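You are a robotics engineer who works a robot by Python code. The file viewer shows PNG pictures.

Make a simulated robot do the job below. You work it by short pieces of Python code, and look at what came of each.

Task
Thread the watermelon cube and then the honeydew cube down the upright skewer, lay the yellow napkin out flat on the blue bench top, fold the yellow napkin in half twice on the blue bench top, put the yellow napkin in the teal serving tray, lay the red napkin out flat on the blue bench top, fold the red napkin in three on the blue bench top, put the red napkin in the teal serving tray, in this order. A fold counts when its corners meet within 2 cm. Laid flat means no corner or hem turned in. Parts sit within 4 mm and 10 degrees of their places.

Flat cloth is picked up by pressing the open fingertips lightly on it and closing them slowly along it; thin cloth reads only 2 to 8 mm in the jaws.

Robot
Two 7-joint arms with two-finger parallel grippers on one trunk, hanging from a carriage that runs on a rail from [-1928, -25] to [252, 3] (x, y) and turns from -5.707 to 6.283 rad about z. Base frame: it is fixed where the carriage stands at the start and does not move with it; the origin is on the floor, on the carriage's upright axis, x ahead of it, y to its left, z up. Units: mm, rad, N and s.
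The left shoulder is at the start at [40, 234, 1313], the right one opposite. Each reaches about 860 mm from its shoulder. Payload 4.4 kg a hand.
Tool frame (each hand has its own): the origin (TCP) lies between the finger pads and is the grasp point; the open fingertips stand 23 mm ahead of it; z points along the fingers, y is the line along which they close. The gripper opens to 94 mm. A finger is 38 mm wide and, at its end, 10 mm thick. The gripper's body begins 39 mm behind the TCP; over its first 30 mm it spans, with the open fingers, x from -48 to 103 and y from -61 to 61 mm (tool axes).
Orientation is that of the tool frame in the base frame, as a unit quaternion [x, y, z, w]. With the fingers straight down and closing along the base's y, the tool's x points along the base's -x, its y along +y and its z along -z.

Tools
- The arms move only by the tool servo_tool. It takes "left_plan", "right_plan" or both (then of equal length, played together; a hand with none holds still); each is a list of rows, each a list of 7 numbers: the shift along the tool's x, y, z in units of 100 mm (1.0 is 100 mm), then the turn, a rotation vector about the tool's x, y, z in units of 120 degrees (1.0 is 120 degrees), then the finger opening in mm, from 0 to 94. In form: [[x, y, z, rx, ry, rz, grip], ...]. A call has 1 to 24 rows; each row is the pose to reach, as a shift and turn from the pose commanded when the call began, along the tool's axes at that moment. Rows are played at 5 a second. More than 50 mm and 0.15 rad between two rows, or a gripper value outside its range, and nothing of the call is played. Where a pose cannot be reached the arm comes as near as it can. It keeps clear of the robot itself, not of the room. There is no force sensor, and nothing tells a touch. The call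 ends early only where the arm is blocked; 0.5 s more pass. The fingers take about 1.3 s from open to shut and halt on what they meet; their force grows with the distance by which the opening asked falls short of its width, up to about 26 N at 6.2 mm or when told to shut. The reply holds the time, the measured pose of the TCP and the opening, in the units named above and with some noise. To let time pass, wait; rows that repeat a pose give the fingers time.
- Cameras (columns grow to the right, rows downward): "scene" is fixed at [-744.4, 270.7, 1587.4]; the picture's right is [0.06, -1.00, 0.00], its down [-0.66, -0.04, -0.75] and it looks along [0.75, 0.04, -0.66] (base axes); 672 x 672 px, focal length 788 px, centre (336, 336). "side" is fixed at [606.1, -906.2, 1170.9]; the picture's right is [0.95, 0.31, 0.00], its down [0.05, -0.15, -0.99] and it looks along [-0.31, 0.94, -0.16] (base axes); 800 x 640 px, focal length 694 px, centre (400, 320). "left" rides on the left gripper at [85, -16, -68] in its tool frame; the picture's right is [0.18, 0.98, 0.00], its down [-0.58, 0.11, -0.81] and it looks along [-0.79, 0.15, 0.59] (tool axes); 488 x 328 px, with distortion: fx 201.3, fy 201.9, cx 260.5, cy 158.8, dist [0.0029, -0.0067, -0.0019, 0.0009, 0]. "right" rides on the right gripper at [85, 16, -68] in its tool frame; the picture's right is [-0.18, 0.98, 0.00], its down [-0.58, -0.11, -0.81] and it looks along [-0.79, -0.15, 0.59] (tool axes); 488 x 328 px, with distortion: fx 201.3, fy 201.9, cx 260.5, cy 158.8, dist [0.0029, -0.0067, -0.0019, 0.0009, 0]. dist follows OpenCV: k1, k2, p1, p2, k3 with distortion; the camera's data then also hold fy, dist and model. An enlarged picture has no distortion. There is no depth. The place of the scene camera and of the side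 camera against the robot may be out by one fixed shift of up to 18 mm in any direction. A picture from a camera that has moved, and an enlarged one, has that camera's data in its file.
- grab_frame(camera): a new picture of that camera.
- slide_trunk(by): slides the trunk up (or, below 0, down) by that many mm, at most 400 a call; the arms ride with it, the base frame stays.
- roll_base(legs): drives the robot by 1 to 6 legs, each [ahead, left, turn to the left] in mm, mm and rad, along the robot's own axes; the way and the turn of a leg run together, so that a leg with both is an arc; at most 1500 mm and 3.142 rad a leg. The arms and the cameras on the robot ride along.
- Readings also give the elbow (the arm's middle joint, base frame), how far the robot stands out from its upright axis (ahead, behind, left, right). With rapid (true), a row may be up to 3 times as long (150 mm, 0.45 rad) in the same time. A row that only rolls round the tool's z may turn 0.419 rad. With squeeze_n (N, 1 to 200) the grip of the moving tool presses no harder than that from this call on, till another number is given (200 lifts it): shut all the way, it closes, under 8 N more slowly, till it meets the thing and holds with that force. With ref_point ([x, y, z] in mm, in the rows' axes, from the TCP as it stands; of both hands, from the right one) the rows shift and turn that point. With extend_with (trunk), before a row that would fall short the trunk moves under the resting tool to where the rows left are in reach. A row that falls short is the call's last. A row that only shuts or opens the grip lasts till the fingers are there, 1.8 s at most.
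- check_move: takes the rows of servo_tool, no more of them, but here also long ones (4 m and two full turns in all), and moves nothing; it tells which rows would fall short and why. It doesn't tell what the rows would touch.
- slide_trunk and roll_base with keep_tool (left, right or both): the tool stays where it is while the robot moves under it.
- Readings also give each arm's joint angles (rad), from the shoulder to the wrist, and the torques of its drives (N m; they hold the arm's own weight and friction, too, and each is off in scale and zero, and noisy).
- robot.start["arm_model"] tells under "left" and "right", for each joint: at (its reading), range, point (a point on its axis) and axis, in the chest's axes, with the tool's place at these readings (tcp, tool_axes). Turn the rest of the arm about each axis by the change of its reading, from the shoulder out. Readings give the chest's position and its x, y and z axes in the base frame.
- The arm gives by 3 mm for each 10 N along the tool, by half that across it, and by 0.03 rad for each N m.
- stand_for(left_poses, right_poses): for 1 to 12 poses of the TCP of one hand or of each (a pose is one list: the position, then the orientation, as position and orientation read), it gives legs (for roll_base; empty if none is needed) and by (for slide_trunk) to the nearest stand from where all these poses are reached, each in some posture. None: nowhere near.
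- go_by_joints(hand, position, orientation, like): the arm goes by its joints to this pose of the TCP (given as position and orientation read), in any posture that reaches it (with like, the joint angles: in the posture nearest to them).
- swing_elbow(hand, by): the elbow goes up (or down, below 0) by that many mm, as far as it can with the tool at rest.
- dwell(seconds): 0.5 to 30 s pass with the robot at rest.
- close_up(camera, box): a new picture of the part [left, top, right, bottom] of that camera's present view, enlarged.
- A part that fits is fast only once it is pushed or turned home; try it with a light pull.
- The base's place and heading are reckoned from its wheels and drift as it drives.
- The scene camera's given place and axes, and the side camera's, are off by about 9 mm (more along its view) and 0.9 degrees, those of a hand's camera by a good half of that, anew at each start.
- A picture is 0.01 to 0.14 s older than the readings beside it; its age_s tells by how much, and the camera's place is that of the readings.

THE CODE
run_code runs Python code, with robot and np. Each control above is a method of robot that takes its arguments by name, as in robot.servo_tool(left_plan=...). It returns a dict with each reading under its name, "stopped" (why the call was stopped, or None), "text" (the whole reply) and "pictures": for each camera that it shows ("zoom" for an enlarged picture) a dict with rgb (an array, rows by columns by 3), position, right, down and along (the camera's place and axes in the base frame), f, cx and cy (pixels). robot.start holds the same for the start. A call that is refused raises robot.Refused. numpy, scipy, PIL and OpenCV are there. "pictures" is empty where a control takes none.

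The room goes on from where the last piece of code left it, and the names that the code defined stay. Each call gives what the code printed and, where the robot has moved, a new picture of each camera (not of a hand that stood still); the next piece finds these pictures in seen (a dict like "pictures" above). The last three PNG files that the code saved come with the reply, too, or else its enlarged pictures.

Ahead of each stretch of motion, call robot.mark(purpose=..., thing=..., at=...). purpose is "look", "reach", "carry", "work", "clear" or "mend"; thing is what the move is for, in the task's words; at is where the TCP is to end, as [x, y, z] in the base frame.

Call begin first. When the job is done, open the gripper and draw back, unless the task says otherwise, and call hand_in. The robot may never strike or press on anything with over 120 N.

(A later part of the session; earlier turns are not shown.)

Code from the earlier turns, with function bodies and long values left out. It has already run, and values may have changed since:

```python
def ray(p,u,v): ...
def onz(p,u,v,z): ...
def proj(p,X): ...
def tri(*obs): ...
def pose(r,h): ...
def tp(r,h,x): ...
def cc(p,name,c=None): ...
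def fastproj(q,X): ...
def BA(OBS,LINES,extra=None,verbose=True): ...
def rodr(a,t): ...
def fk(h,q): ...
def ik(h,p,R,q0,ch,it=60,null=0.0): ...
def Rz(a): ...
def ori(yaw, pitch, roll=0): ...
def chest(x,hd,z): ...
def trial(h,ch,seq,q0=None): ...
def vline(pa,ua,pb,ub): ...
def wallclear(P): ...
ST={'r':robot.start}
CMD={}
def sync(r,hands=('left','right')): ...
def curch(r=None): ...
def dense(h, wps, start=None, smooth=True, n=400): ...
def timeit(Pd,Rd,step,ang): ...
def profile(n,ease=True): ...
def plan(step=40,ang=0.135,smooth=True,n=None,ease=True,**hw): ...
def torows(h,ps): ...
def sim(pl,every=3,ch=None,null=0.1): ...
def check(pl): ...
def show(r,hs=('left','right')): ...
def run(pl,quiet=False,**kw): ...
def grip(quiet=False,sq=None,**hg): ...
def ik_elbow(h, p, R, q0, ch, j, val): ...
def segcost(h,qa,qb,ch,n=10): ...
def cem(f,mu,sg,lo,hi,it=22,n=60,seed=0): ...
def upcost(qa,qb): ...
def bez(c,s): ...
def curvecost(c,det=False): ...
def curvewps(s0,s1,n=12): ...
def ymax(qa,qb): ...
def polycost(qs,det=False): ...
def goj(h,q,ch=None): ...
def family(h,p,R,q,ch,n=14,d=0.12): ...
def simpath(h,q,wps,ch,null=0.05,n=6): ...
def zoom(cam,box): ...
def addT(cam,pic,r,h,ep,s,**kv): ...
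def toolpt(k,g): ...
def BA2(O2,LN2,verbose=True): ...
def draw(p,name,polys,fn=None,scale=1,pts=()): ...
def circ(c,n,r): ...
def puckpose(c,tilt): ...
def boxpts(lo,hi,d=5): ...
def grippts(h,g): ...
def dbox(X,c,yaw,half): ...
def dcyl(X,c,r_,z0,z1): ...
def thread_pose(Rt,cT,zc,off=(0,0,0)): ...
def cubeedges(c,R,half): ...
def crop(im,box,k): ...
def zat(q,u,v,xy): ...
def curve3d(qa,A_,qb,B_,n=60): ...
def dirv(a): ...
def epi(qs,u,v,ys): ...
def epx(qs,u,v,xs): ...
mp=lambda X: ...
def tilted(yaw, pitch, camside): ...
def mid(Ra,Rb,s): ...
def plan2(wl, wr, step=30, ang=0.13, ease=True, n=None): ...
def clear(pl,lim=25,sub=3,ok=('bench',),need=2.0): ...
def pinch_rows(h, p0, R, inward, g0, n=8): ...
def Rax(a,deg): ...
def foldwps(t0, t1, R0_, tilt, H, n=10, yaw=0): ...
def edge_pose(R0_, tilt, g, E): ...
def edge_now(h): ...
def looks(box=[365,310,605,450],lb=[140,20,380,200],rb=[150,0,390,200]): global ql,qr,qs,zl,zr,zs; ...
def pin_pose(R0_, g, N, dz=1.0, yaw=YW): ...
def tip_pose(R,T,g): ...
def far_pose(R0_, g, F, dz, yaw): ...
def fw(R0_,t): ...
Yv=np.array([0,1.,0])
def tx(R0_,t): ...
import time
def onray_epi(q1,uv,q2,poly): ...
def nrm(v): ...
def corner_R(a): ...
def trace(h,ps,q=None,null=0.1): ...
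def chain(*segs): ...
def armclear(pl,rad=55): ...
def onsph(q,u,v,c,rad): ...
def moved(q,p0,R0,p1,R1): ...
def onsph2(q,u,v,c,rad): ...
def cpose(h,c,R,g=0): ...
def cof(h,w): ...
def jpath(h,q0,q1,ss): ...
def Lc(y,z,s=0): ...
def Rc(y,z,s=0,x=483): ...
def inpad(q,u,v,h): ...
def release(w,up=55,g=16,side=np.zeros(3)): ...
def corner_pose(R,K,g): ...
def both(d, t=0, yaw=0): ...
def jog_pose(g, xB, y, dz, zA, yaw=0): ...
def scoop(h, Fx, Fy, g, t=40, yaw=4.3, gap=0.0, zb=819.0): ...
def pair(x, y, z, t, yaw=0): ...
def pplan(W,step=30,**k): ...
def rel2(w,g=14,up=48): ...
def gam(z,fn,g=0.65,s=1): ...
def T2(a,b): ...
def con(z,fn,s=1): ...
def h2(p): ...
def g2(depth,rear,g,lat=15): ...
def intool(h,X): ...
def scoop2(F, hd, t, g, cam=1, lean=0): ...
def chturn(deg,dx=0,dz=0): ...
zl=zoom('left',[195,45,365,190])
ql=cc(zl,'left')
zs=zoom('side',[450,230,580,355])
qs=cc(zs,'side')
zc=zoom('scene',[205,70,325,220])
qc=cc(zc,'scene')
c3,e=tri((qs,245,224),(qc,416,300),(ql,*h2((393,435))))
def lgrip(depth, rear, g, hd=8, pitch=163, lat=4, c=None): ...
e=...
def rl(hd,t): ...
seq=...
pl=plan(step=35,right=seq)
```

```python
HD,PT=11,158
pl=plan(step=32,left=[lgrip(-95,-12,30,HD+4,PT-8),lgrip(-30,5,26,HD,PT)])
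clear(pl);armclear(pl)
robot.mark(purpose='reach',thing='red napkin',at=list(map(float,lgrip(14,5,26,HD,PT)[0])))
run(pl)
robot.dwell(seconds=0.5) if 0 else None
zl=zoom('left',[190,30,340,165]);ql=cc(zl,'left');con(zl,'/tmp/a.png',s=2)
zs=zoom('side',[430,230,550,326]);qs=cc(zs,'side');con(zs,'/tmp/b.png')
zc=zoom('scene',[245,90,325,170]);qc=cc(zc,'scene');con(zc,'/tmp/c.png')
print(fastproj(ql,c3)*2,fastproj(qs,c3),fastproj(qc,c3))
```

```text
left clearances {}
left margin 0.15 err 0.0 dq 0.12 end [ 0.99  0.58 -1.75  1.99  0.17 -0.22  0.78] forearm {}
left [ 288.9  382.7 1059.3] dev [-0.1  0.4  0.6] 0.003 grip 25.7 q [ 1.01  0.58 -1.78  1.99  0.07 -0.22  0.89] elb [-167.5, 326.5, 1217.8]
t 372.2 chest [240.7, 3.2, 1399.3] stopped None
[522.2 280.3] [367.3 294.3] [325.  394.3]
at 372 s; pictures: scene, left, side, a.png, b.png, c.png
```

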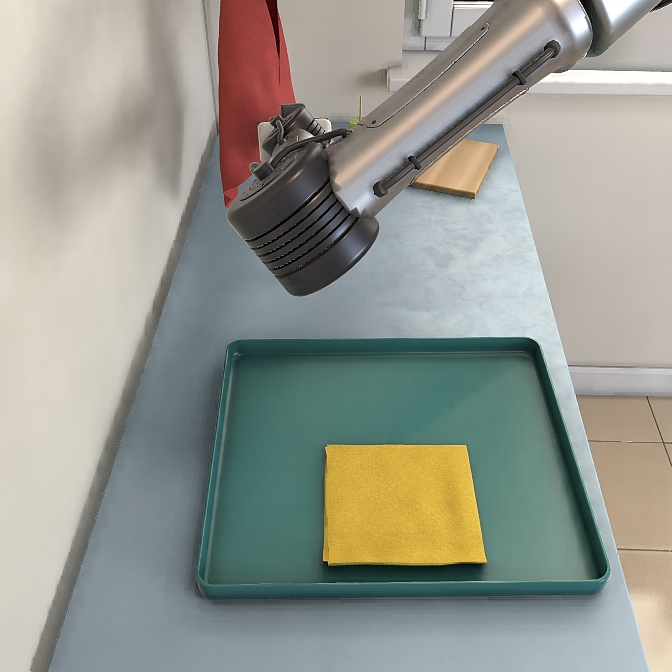

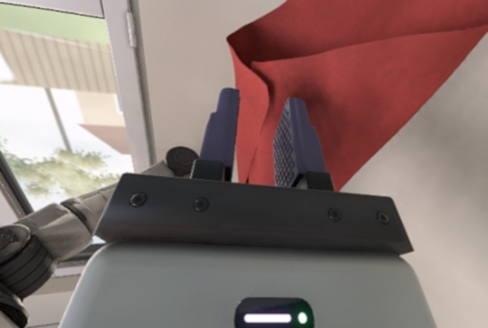

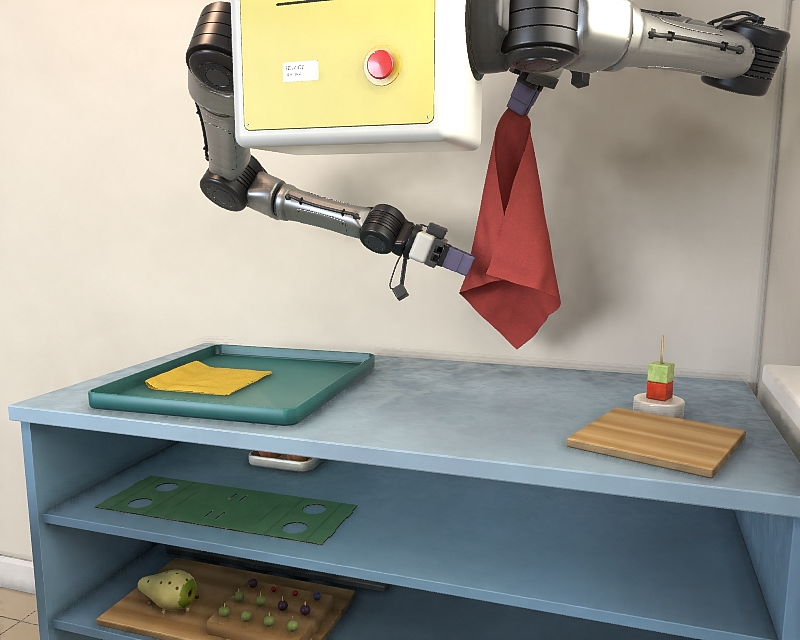

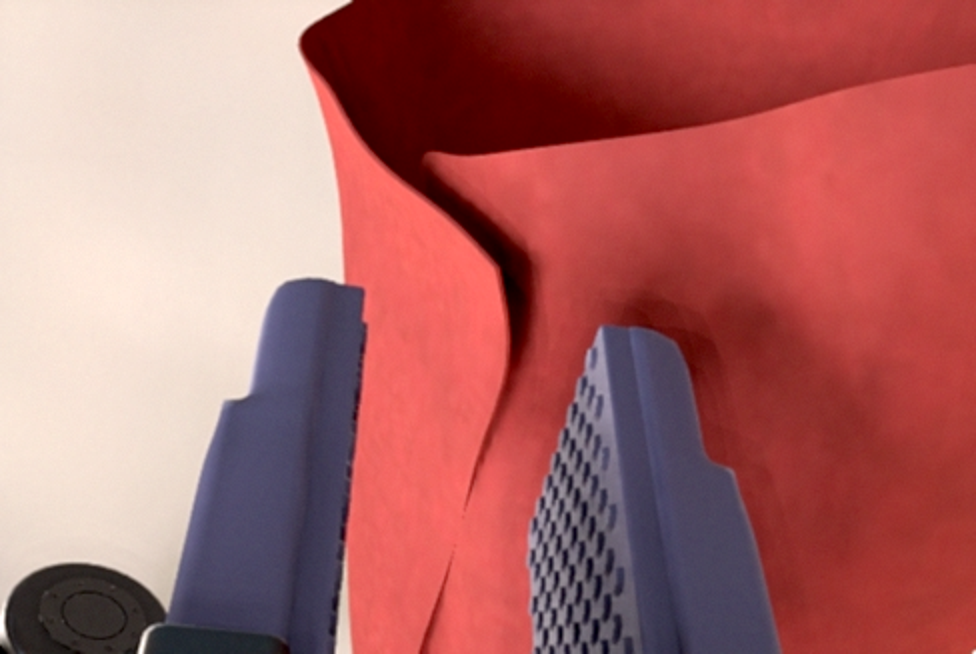

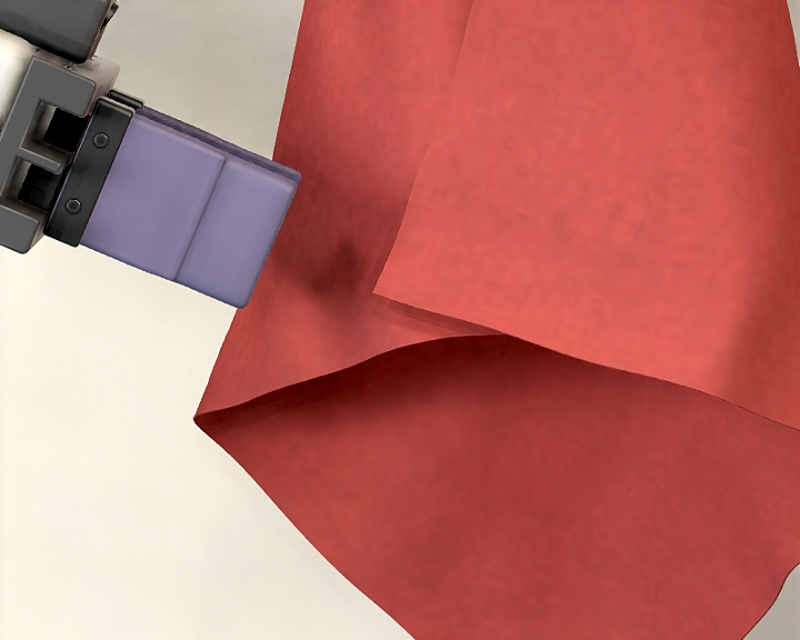

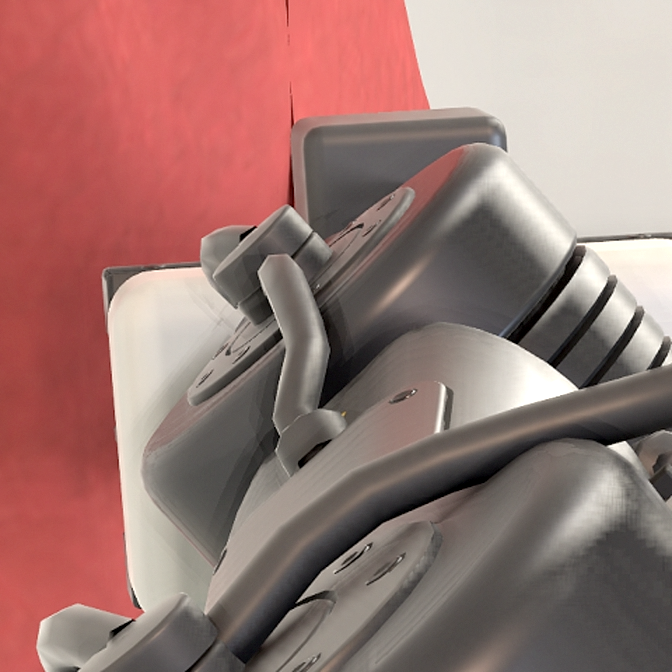

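```python
X,e=tri((qs,373,293),(ql,*h2((497,267))));print(X,e,intool('left',X))
time.sleep(2.5)
zl=zoom('left',[230,45,320,135]);ql=cc(zl,'left');con(zl,'/tmp/a.png',s=2)
zs=zoom('side',[455,245,525,301]);qs=cc(zs,'side');con(zs,'/tmp/b.png')
print(fastproj(ql,X)*2,fastproj(qs,X))
```

```text
[ 336.8  395.9 1035.1] [0.9 0.9] [  3.8   3.7 -32. ]
[426.9 300.3] [354.6 335.9]
at 372 s; pictures: a.png, b.png
```

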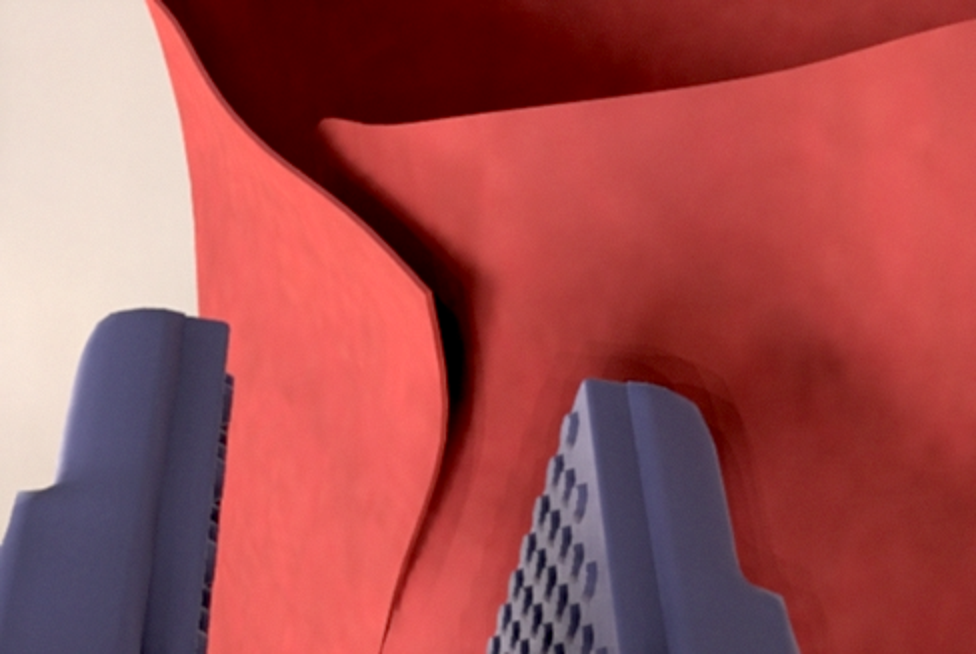

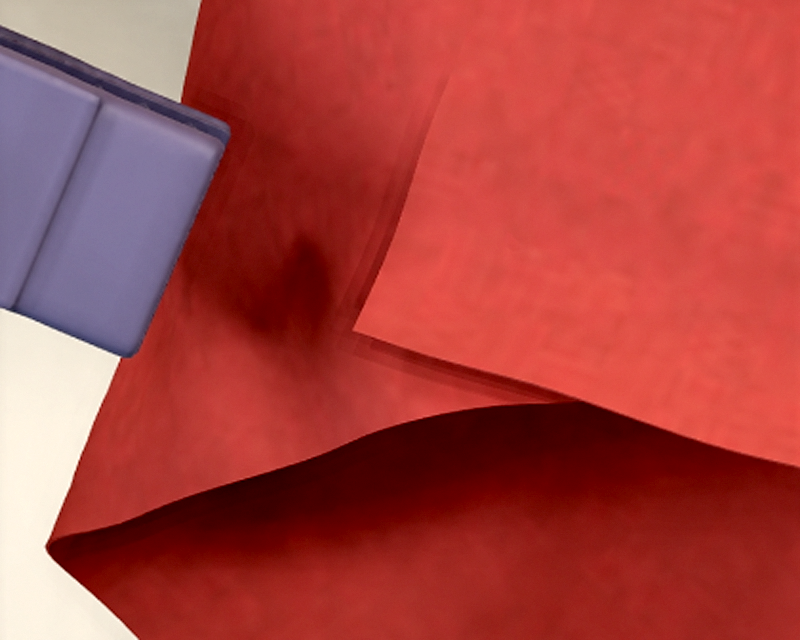

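```python
p0,R0l=CMD['left']
def lt(a,yp,g,x=7): return p0+R0l@np.array([x,yp-g/2,a]),R0l,g
pl={'left':[lt(8,15,26,3),lt(17,15.5,26,6),lt(25,13.5,26,8),lt(32,10,26,8),lt(38,6,26,8),lt(44,1.5,26,7),lt(47,-1,26,6)]}
run(pl)
zl=zoom('left',[215,55,335,175]);ql=cc(zl,'left');con(zl,'/tmp/a.png',s=2)
zs=zoom('side',[455,245,525,301]);qs=cc(zs,'side');con(zs,'/tmp/b.png')
```

```text
left [ 330.9  375.2 1034.7] dev [-1.3 -1.2 -0.9] 0.005 grip 25.7 q [ 0.94  0.46 -1.75  1.89  0.05 -0.25  0.87] elb [-128.9, 323.7, 1182.0]
t 374.1 chest [240.7, 3.2, 1399.3] stopped None
at 374 s; pictures: scene, left, side, a.png, b.png
```

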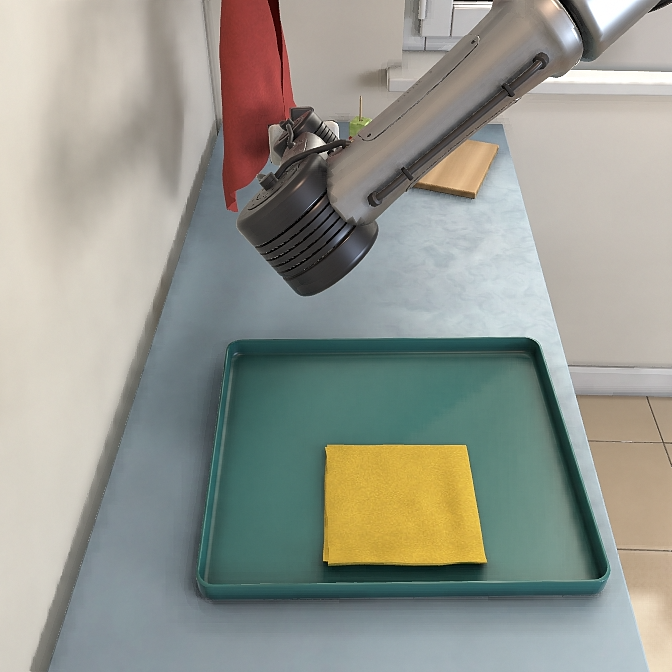

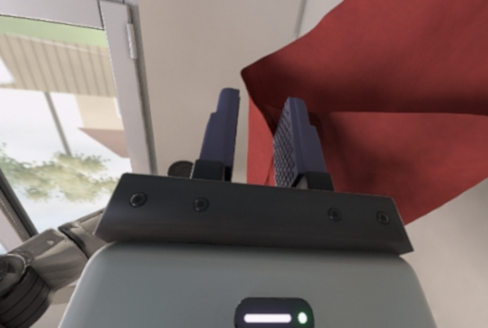

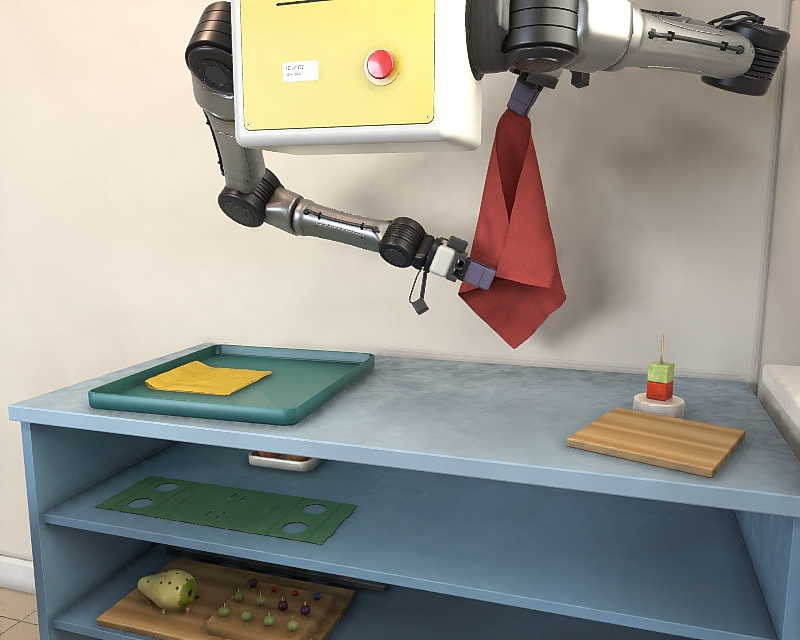

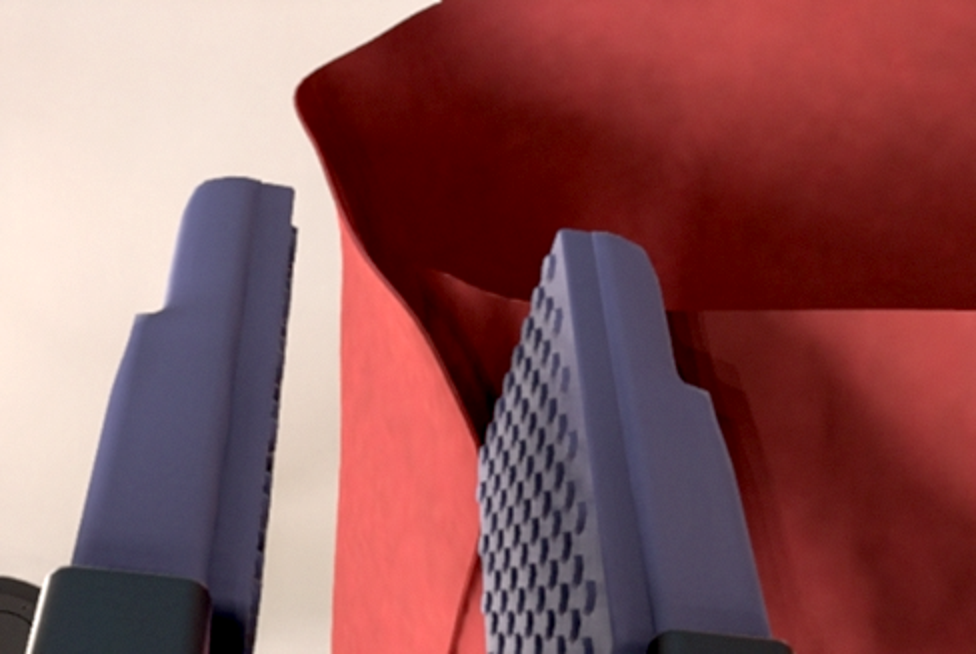

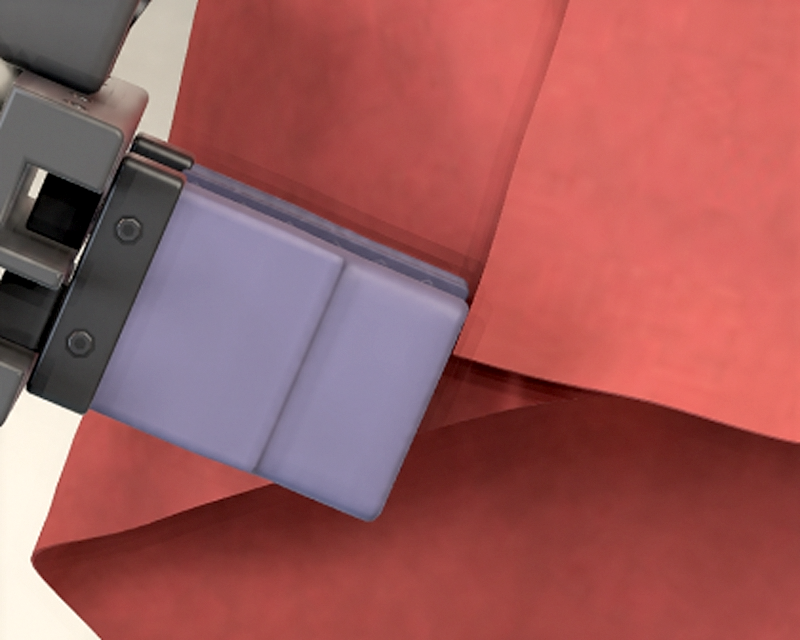

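```python
X,e=tri((qs,452,355),(ql,*h2((483,452))));print(X,e,intool('left',X))
for Y in curve3d(qs,[(490,250),(515,170),(540,90)],ql,[h2(p) for p in [(483,452),(482,500),(478,550),(465,600),(450,650)]]): print(intool('left',Y))
for Y in curve3d(qs,[(520,372),(600,392),(700,415)],ql,[h2(p) for p in [(483,452),(460,400),(430,335),(400,298),(360,245),(340,210)]]): print(intool('left',Y))
X1,e=tri((qs,577,398),(ql,*h2((428,268))));print('c1',X1,e,intool('left',X1))
p,R=pose(ST['r'],'left')
for a in(-19,19): 
    Y=p+R@np.array([a,13.7,23]);print(fastproj(ql,Y)*2,fastproj(qs,Y))
```

```text
[ 353.   391.7 1035.2] [2.6 2.6] [-9.8 11.9  0.1]
(490, 250) [240.3 254.8] [ 359.2  396.5 1050.1] 0.1
(515, 170) [235.2 288.6] [ 362.6  398.8 1063.4] 0.1
(540, 90) [226.7 318.2] [ 366.2  399.8 1076.7] 0.0
[-26.2  15.5  -0.7]
[-39.9  17.1   0.8]
[-53.7  17.5   2.4]
(520, 372) [219.6 177.7] [ 366.2  388.8 1030.7] 0.0
(600, 392) [200.9 150.1] [ 379.9  386.8 1028.2] 0.1
(700, 415) [178.1 119.3] [ 397.1  383.6 1025.2] 0.0
[-10.4   6.6 -13. ]
[-13.    2.  -26.1]
[-16.3  -4.5 -42.3]
c1 [ 376.4  388.9 1024.6] [2.2 2.2] [ -8.5   4.7 -24.6]
[480.1 478.9] [468.6 289.5]
[563.9 244.8] [376.9 497.7]
at 374 s; pictures: none, as the robot has not moved
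```

```python
pl={'left':[lt(43,2,26,8),lt(40,6.5,26,8),lt(42,8,26,7),lt(46,7,26,6),lt(49,5.5,26,5)]}
run(pl)
zl=zoom('left',[215,55,335,175]);ql=cc(zl,'left');con(zl,'/tmp/a.png',s=2)
zs=zoom('side',[455,245,525,301]);qs=cc(zs,'side');con(zs,'/tmp/b.png')
```

```text
left [ 333.   384.2 1036.3] dev [-0.2  1.   0.6] 0.003 grip 25.7 q [ 0.95  0.45 -1.76  1.87  0.07 -0.24  0.87] elb [-126.9, 328.7, 1188.6]
t 375.6 chest [240.7, 3.1, 1399.3] stopped None
at 376 s; pictures: scene, left, side, a.png, b.png
```

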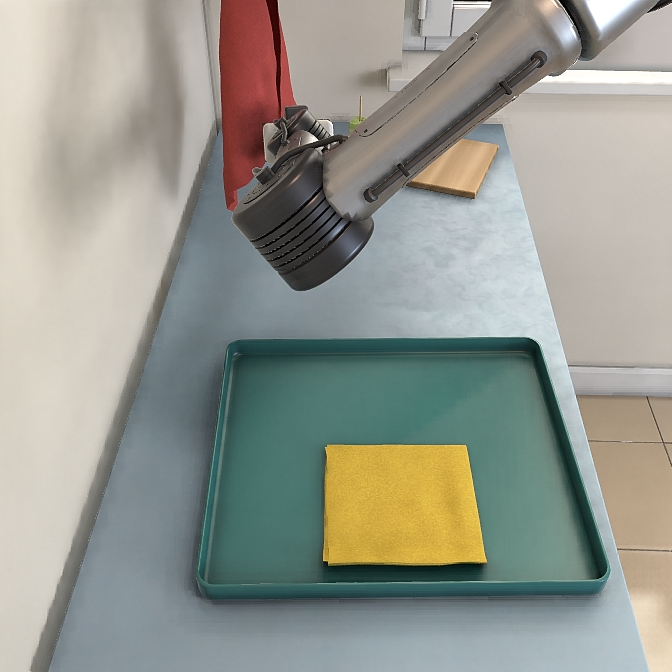

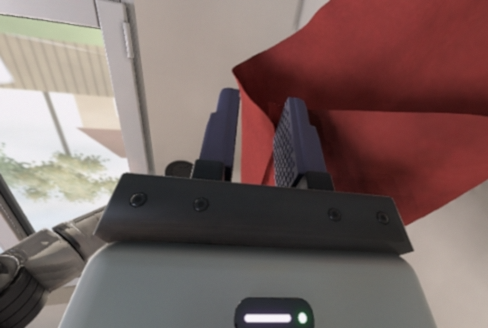

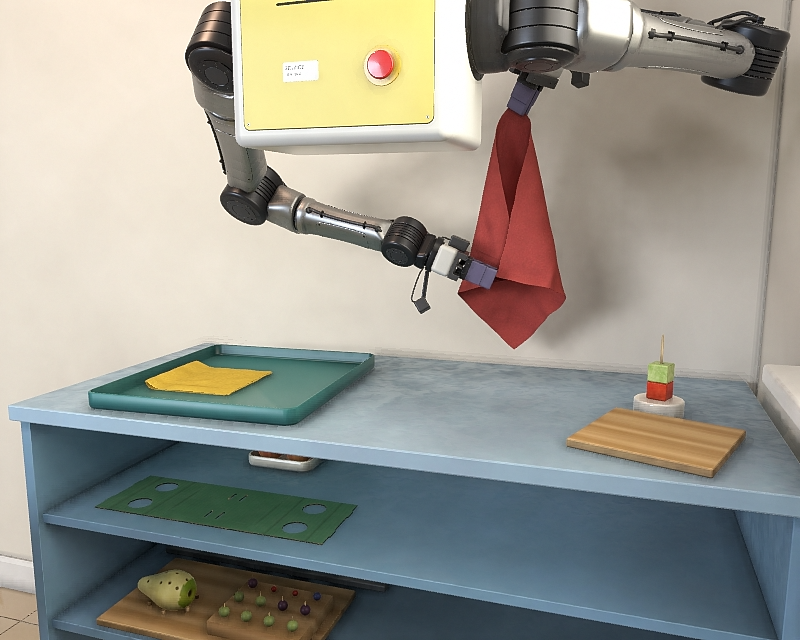

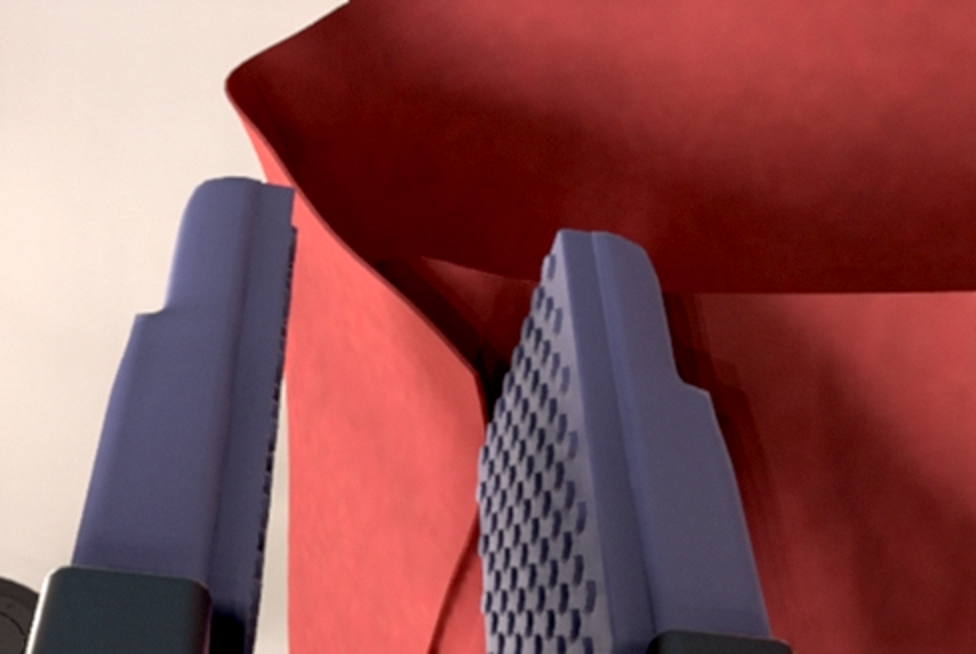

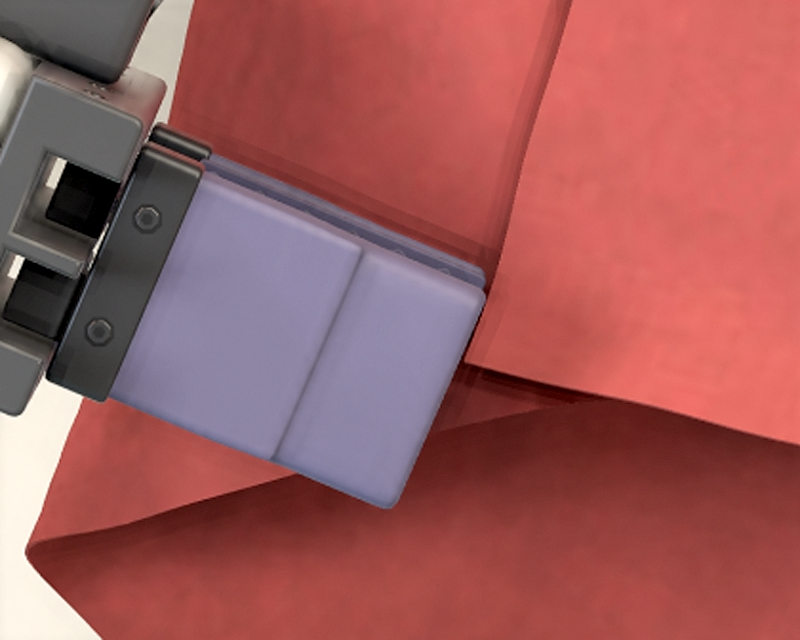

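```python
pl={'left':[lt(48,6,26,9),lt(47,6.5,26,13),lt(47,6.5,26,15)]}
run(pl)
zl=zoom('left',[215,55,335,175]);ql=cc(zl,'left');con(zl,'/tmp/a.png',s=2)
zs=zoom('side',[455,245,525,301]);qs=cc(zs,'side');con(zs,'/tmp/b.png')
```

```text
left [ 327.   381.4 1027.1] dev [-0.5 -1.7 -0.1] 0.005 grip 25.7 q [ 0.93  0.46 -1.75  1.86  0.05 -0.22  0.86] elb [-130.8, 320.1, 1183.6]
t 377.8 chest [240.6, 3.2, 1399.3] stopped None
at 378 s; pictures: scene, left, side, a.png, b.png
```

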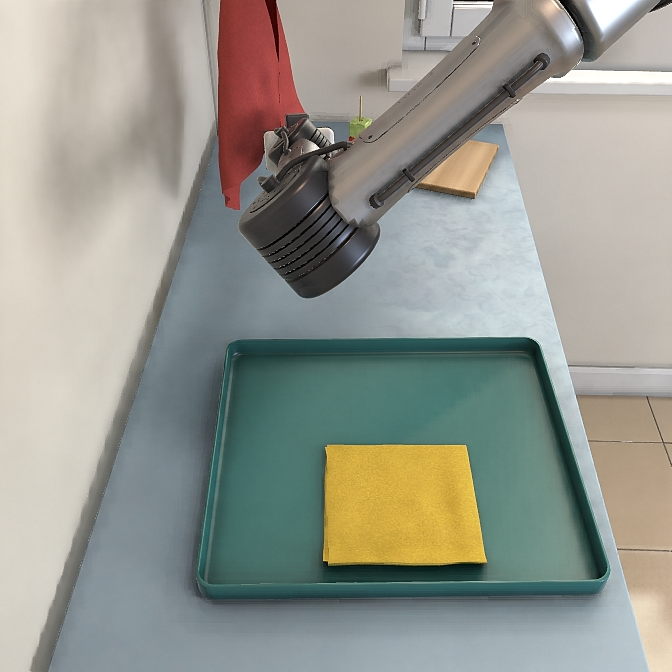

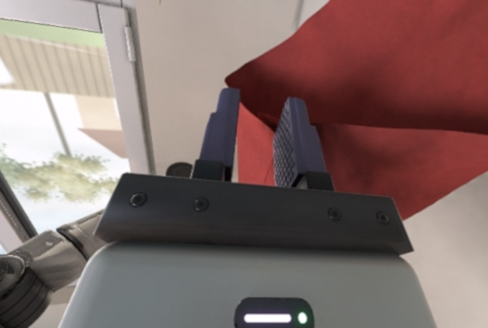

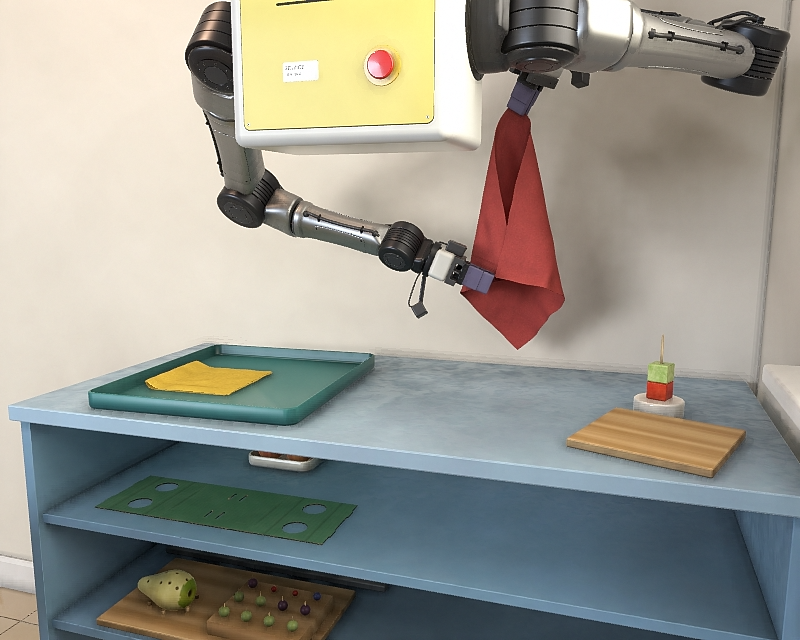

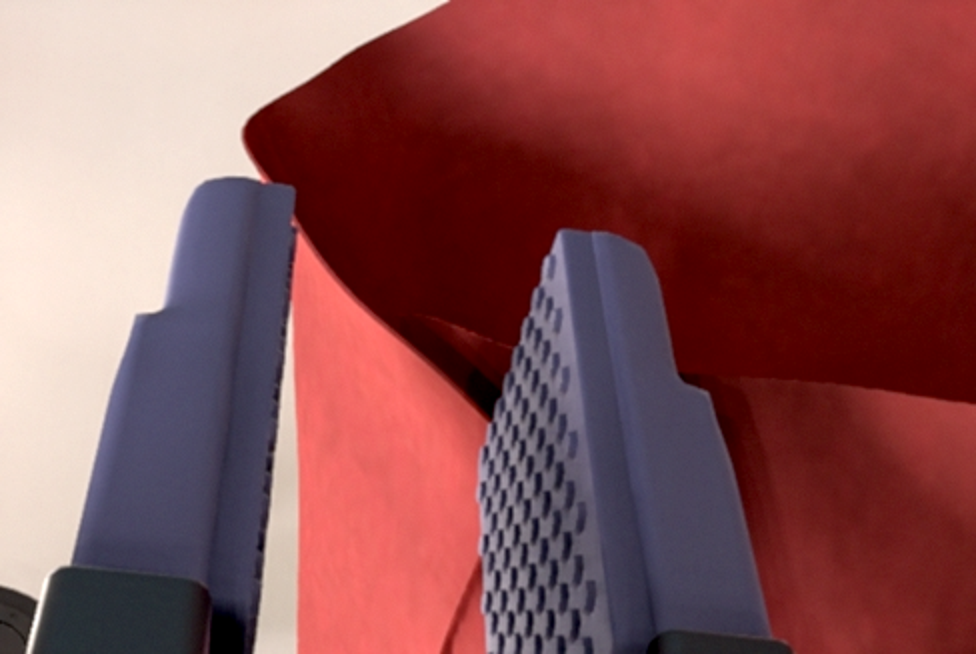

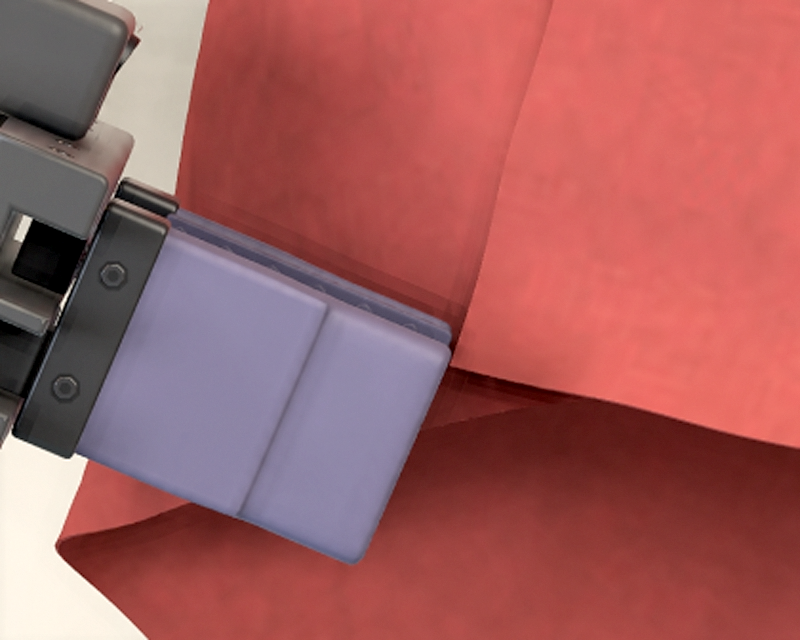

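```python
def hook(K,hd,pitch,g):
    # K: upper tip corner of the far pad
    R=ori(180+hd,pitch);e=R[:,1]*np.sign(R[1,1])
    return np.array(K,float)-23*R[:,2]+19*R[:,0]-e*g/2,R,g
pr,Rr0=CMD['right']
pl=plan(step=22,ang=0.12,left=[hook((345,388,1030),8,166,28),hook((375,390,1032),2,186,30),hook((408,392,1046),-4,206,32)],right=[(pr+[0,0,55],Rr0,0)])
clear(pl);armclear(pl);sim({'left':pl['left']},every=1);check(pl)
```

```text
left clearances {}
right clearances {}
left margin 0.53 err 0.0 dq 0.15 end [ 0.51  0.13 -1.32  1.19 -0.05  0.94  0.65] forearm {}
right margin 0.38 err 0.0 dq 0.02 end [ 1.65  0.85 -1.17  2.08  1.82 -1.42  0.06] forearm {'wallx': (57, 0)}
left 9 rows
  0 [ 322.9  375.9 1022.1] e0.0 m0.67 [ 0.86  0.48 -1.71  1.84  0.01 -0.13  0.84] [-137.7  306.3 1170.7]
  1 [ 320.6  370.4 1016.3] e0.0 m0.72 [ 0.76  0.49 -1.62  1.79 -0.06  0.02  0.82] [-141.2  283.  1148.6]
  2 [ 328.2  371.4 1013.4] e0.0 m0.80 [ 0.68  0.46 -1.54  1.71 -0.09  0.17  0.79] [-131.3  266.7 1128.8]
  3 [ 341.5  373.  1011.4] e0.0 m0.81 [ 0.62  0.41 -1.47  1.62 -0.1   0.32  0.75] [-112.6  255.  1111.2]
  4 [ 354.8  374.3 1010.7] e0.0 m0.75 [ 0.57  0.35 -1.42  1.52 -0.1   0.47  0.72] [ -91.1  246.5 1097.4]
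  5 [ 366.6  375.2 1011.6] e0.0 m0.69 [ 0.54  0.29 -1.38  1.42 -0.09  0.62  0.69] [ -68.7  240.8 1087.4]
  6 [ 379.   376.1 1014. ] e0.0 m0.62 [ 0.52  0.22 -1.35  1.32 -0.07  0.76  0.67] [ -43.9  237.6 1080.4]
  7 [ 389.3  376.6 1017. ] e0.0 m0.56 [ 0.52  0.16 -1.33  1.23 -0.06  0.88  0.66] [ -22.3  236.3 1077. ]
  8 [ 394.6  376.9 1018.8] e0.0 m0.53 [ 0.51  0.13 -1.32  1.19 -0.05  0.94  0.65] [ -10.8  236.  1076. ]
every row is in reach
at 379 s; pictures: scene, side
```

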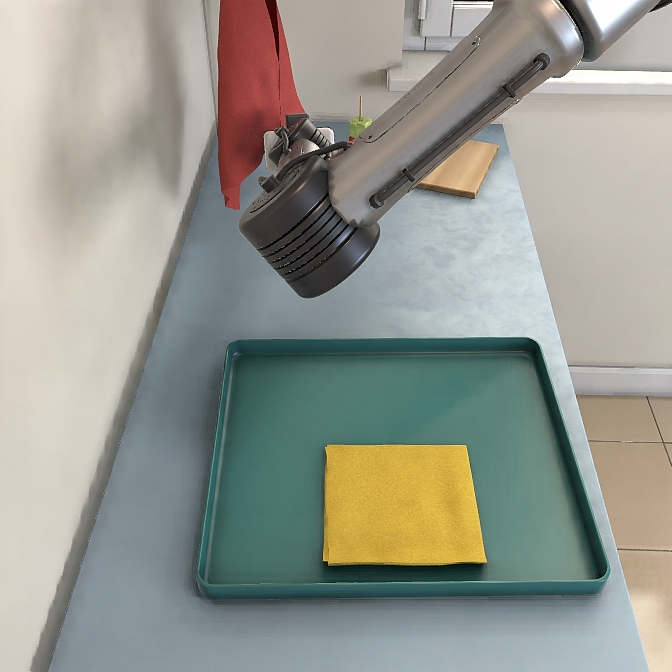

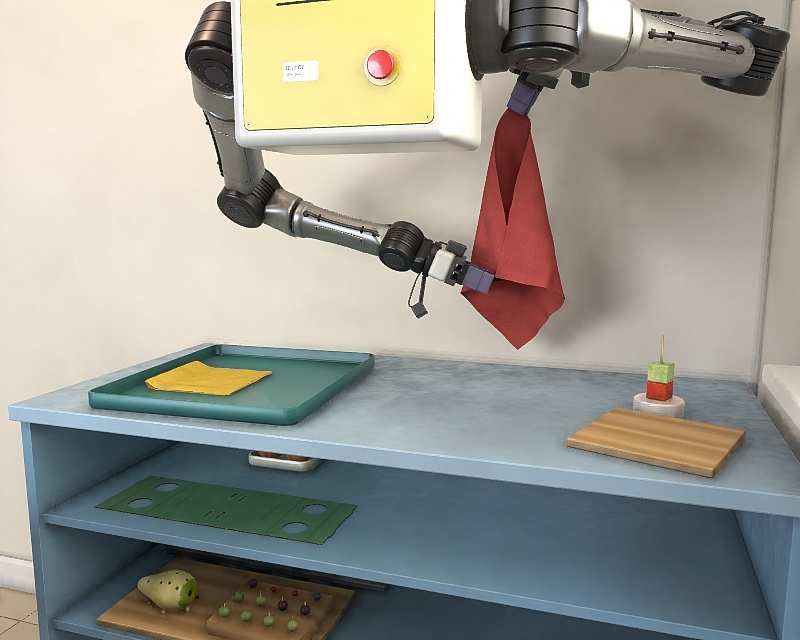

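```python
n=len(pl['left']);zz=np.interp(np.arange(1,n+1),[0,1,3,5,6],[0,7,30,51,55])
pl['right']=[(pr+[0,0,z_],Rr0,0) for z_ in zz]
run(pl)
time.sleep(3)
zl=zoom('left',[170,40,370,190]);ql=cc(zl,'left');con(zl,'/tmp/a.png',s=2)
zs=zoom('side',[445,205,585,317]);qs=cc(zs,'side');con(zs,'/tmp/b.png')
zc=zoom('scene',[230,50,330,150]);qc=cc(zc,'scene');con(zc,'/tmp/c.png')
```

```text
left [ 393.4  376.1 1019.3] dev [-1.2 -0.8  0.5] 0.008 grip 31.7 q [ 0.51  0.14 -1.31  1.2  -0.07  0.93  0.66] elb [-13.5, 236.7, 1073.1]
right [ 386.7  446.4 1416.1] dev [ 1.7 -1.6 -0.9] 0.005 grip 2.2 q [ 1.58  0.83 -1.07  2.08  1.8  -1.48  0.07] elb [738.2, 312.4, 1413.9]
t 380.8 chest [240.3, 3.7, 1395.4] stopped None
at 383 s; pictures: scene, right, left, side, a.png, b.png, c.png
```

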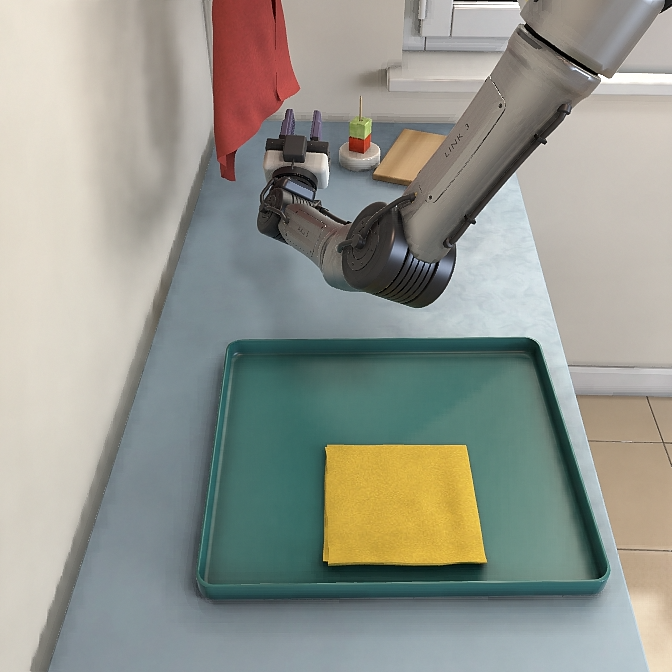

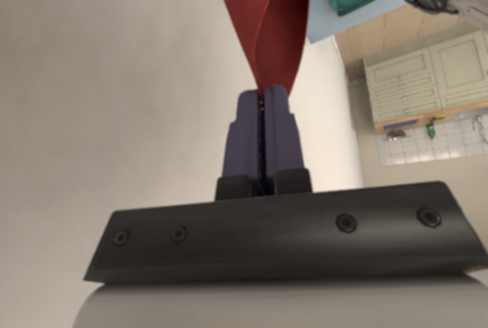

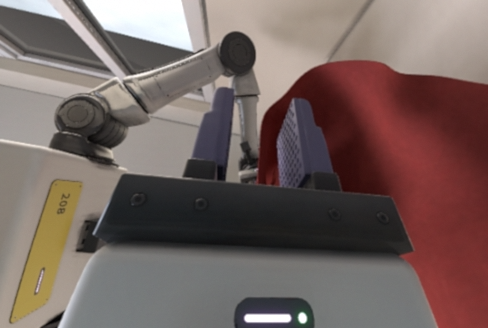

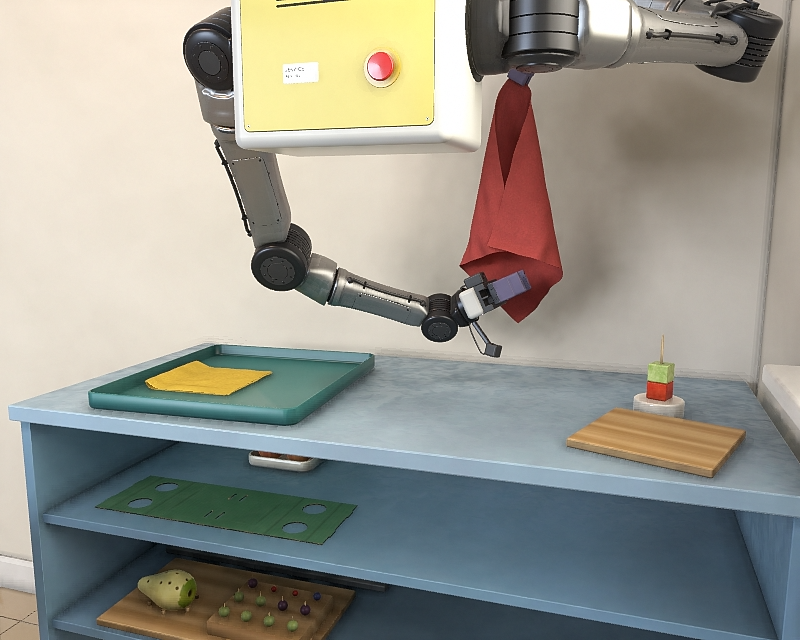

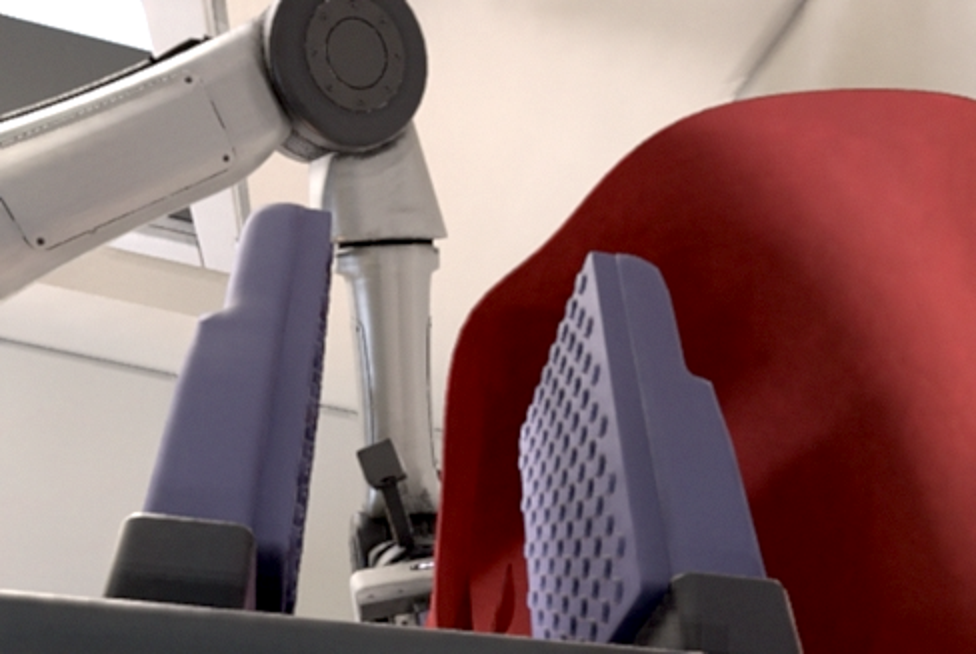

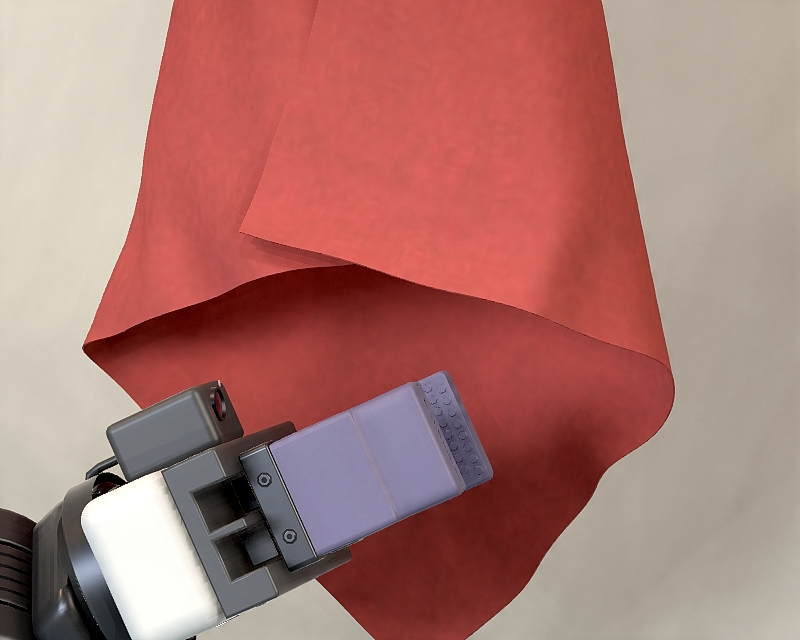

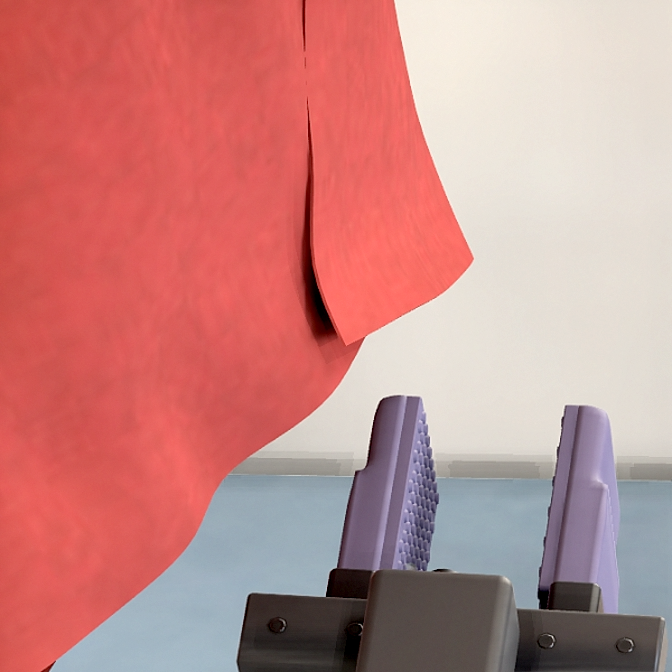

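```python
c3,e=tri((qs,240,233),(qc,346,345));print('c3',c3,e)
A34=curve3d(qs,[(290,246),(350,263),(420,285),(480,297),(540,317),(600,342)],qc,[(346,345),(380,327),(410,310),(445,291),(473,260),(462,230)])
print('by left');B34=curve3d(qs,[(420,285),(480,297),(540,317),(600,342),(660,358)],ql,[h2(p) for p in [(432,620),(438,520),(445,420),(455,345),(480,300),(540,250),(600,180)]])
p,R=pose(ST['r'],'left');K=p+R@np.array([-19,16.8,23]);print('far pad top corner',K,tri((qs,441,372),(qc,421,397)))
o,d=ray(ql,*h2((510,563)));print('c1',[np.round(o+d*(z_-o[2])/d[2]) for z_ in (1075,1080,1085)])
```

```text
c3 [ 336.6  400.1 1089.7] [0.2 0.2]
(290, 246) [379.5 327.3] [ 354.5  394.8 1085.9] 0.0
(350, 263) [415.3 307.1] [ 375.7  389.1 1081.1] 0.0
(420, 285) [445.7 290.2] [ 399.6  384.7 1074.6] 0.1
(480, 297) [466.9 266.8] [ 419.6  381.7 1071.4] 0.1
(540, 317) [471.8 256.7] [ 438.9  382.3 1065.4] 0.2
(600, 342) [470.7 253.7] [ 458.1  384.4 1057.7] 0.2
by left
(420, 285) [218.8 259.2] [ 399.5  383.8 1074.8] 0.2
(480, 297) [222.4 208.7] [ 419.3  381.7 1071.6] 0.4
(540, 317) [236.  156.5] [ 438.9  383.  1065.5] 0.1
(600, 342) [280.5 112.2] [ 456.6  396.3 1057. ] 0.2
(660, 358) [299.8  89.8] [ 471.5  402.8 1054.4] 4.7
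far pad top corner [ 406.8  391.9 1046.6] (array([ 406.2,  392. , 1045.8]), array([0.1, 0.1]))
c1 [array([ 393.,  399., 1075.]), array([ 394.,  400., 1080.]), array([ 395.,  401., 1085.])]
at 383 s; pictures: none, as the robot has not moved
```

```python
dv=pose(ST['r'],'left')[0]-CMD['left'][0]
def hk(K,hd=-4,pt=206,g=30): return hook(np.array(K,float)-dv,hd,pt,g)
pl=plan(step=13,left=[hk((415,390,1066)),hk((416,388,1084)),hk((408,375,1088),-3),hk((378,371,1098),-2,205),hk((343,370,1113),0,204,26)])
print(len(pl['left']));clear(pl)
run(pl)
time.sleep(1.5)
zl=zoom('left',[190,60,350,200]);ql=cc(zl,'left');con(zl,'/tmp/a.png',s=2)
zs=zoom('side',[445,205,545,285]);qs=cc(zs,'side');con(zs,'/tmp/b.png')
zc=zoom('scene',[255,50,345,140]);qc=cc(zc,'scene');con(zc,'/tmp/c.png')
```

```text
11
left clearances {}
left [ 330.4  356.1 1086.3] dev [-0.5 -1.7  0.5] 0.002 grip 27.0 q [ 0.47  0.39 -1.26  1.66 -0.05  0.66  0.69] elb [-105.4, 217.8, 1084.6]
t 385.3 chest [240.4, 3.7, 1395.4] stopped None
at 386 s; pictures: scene, left, side, a.png, b.png, c.png
```

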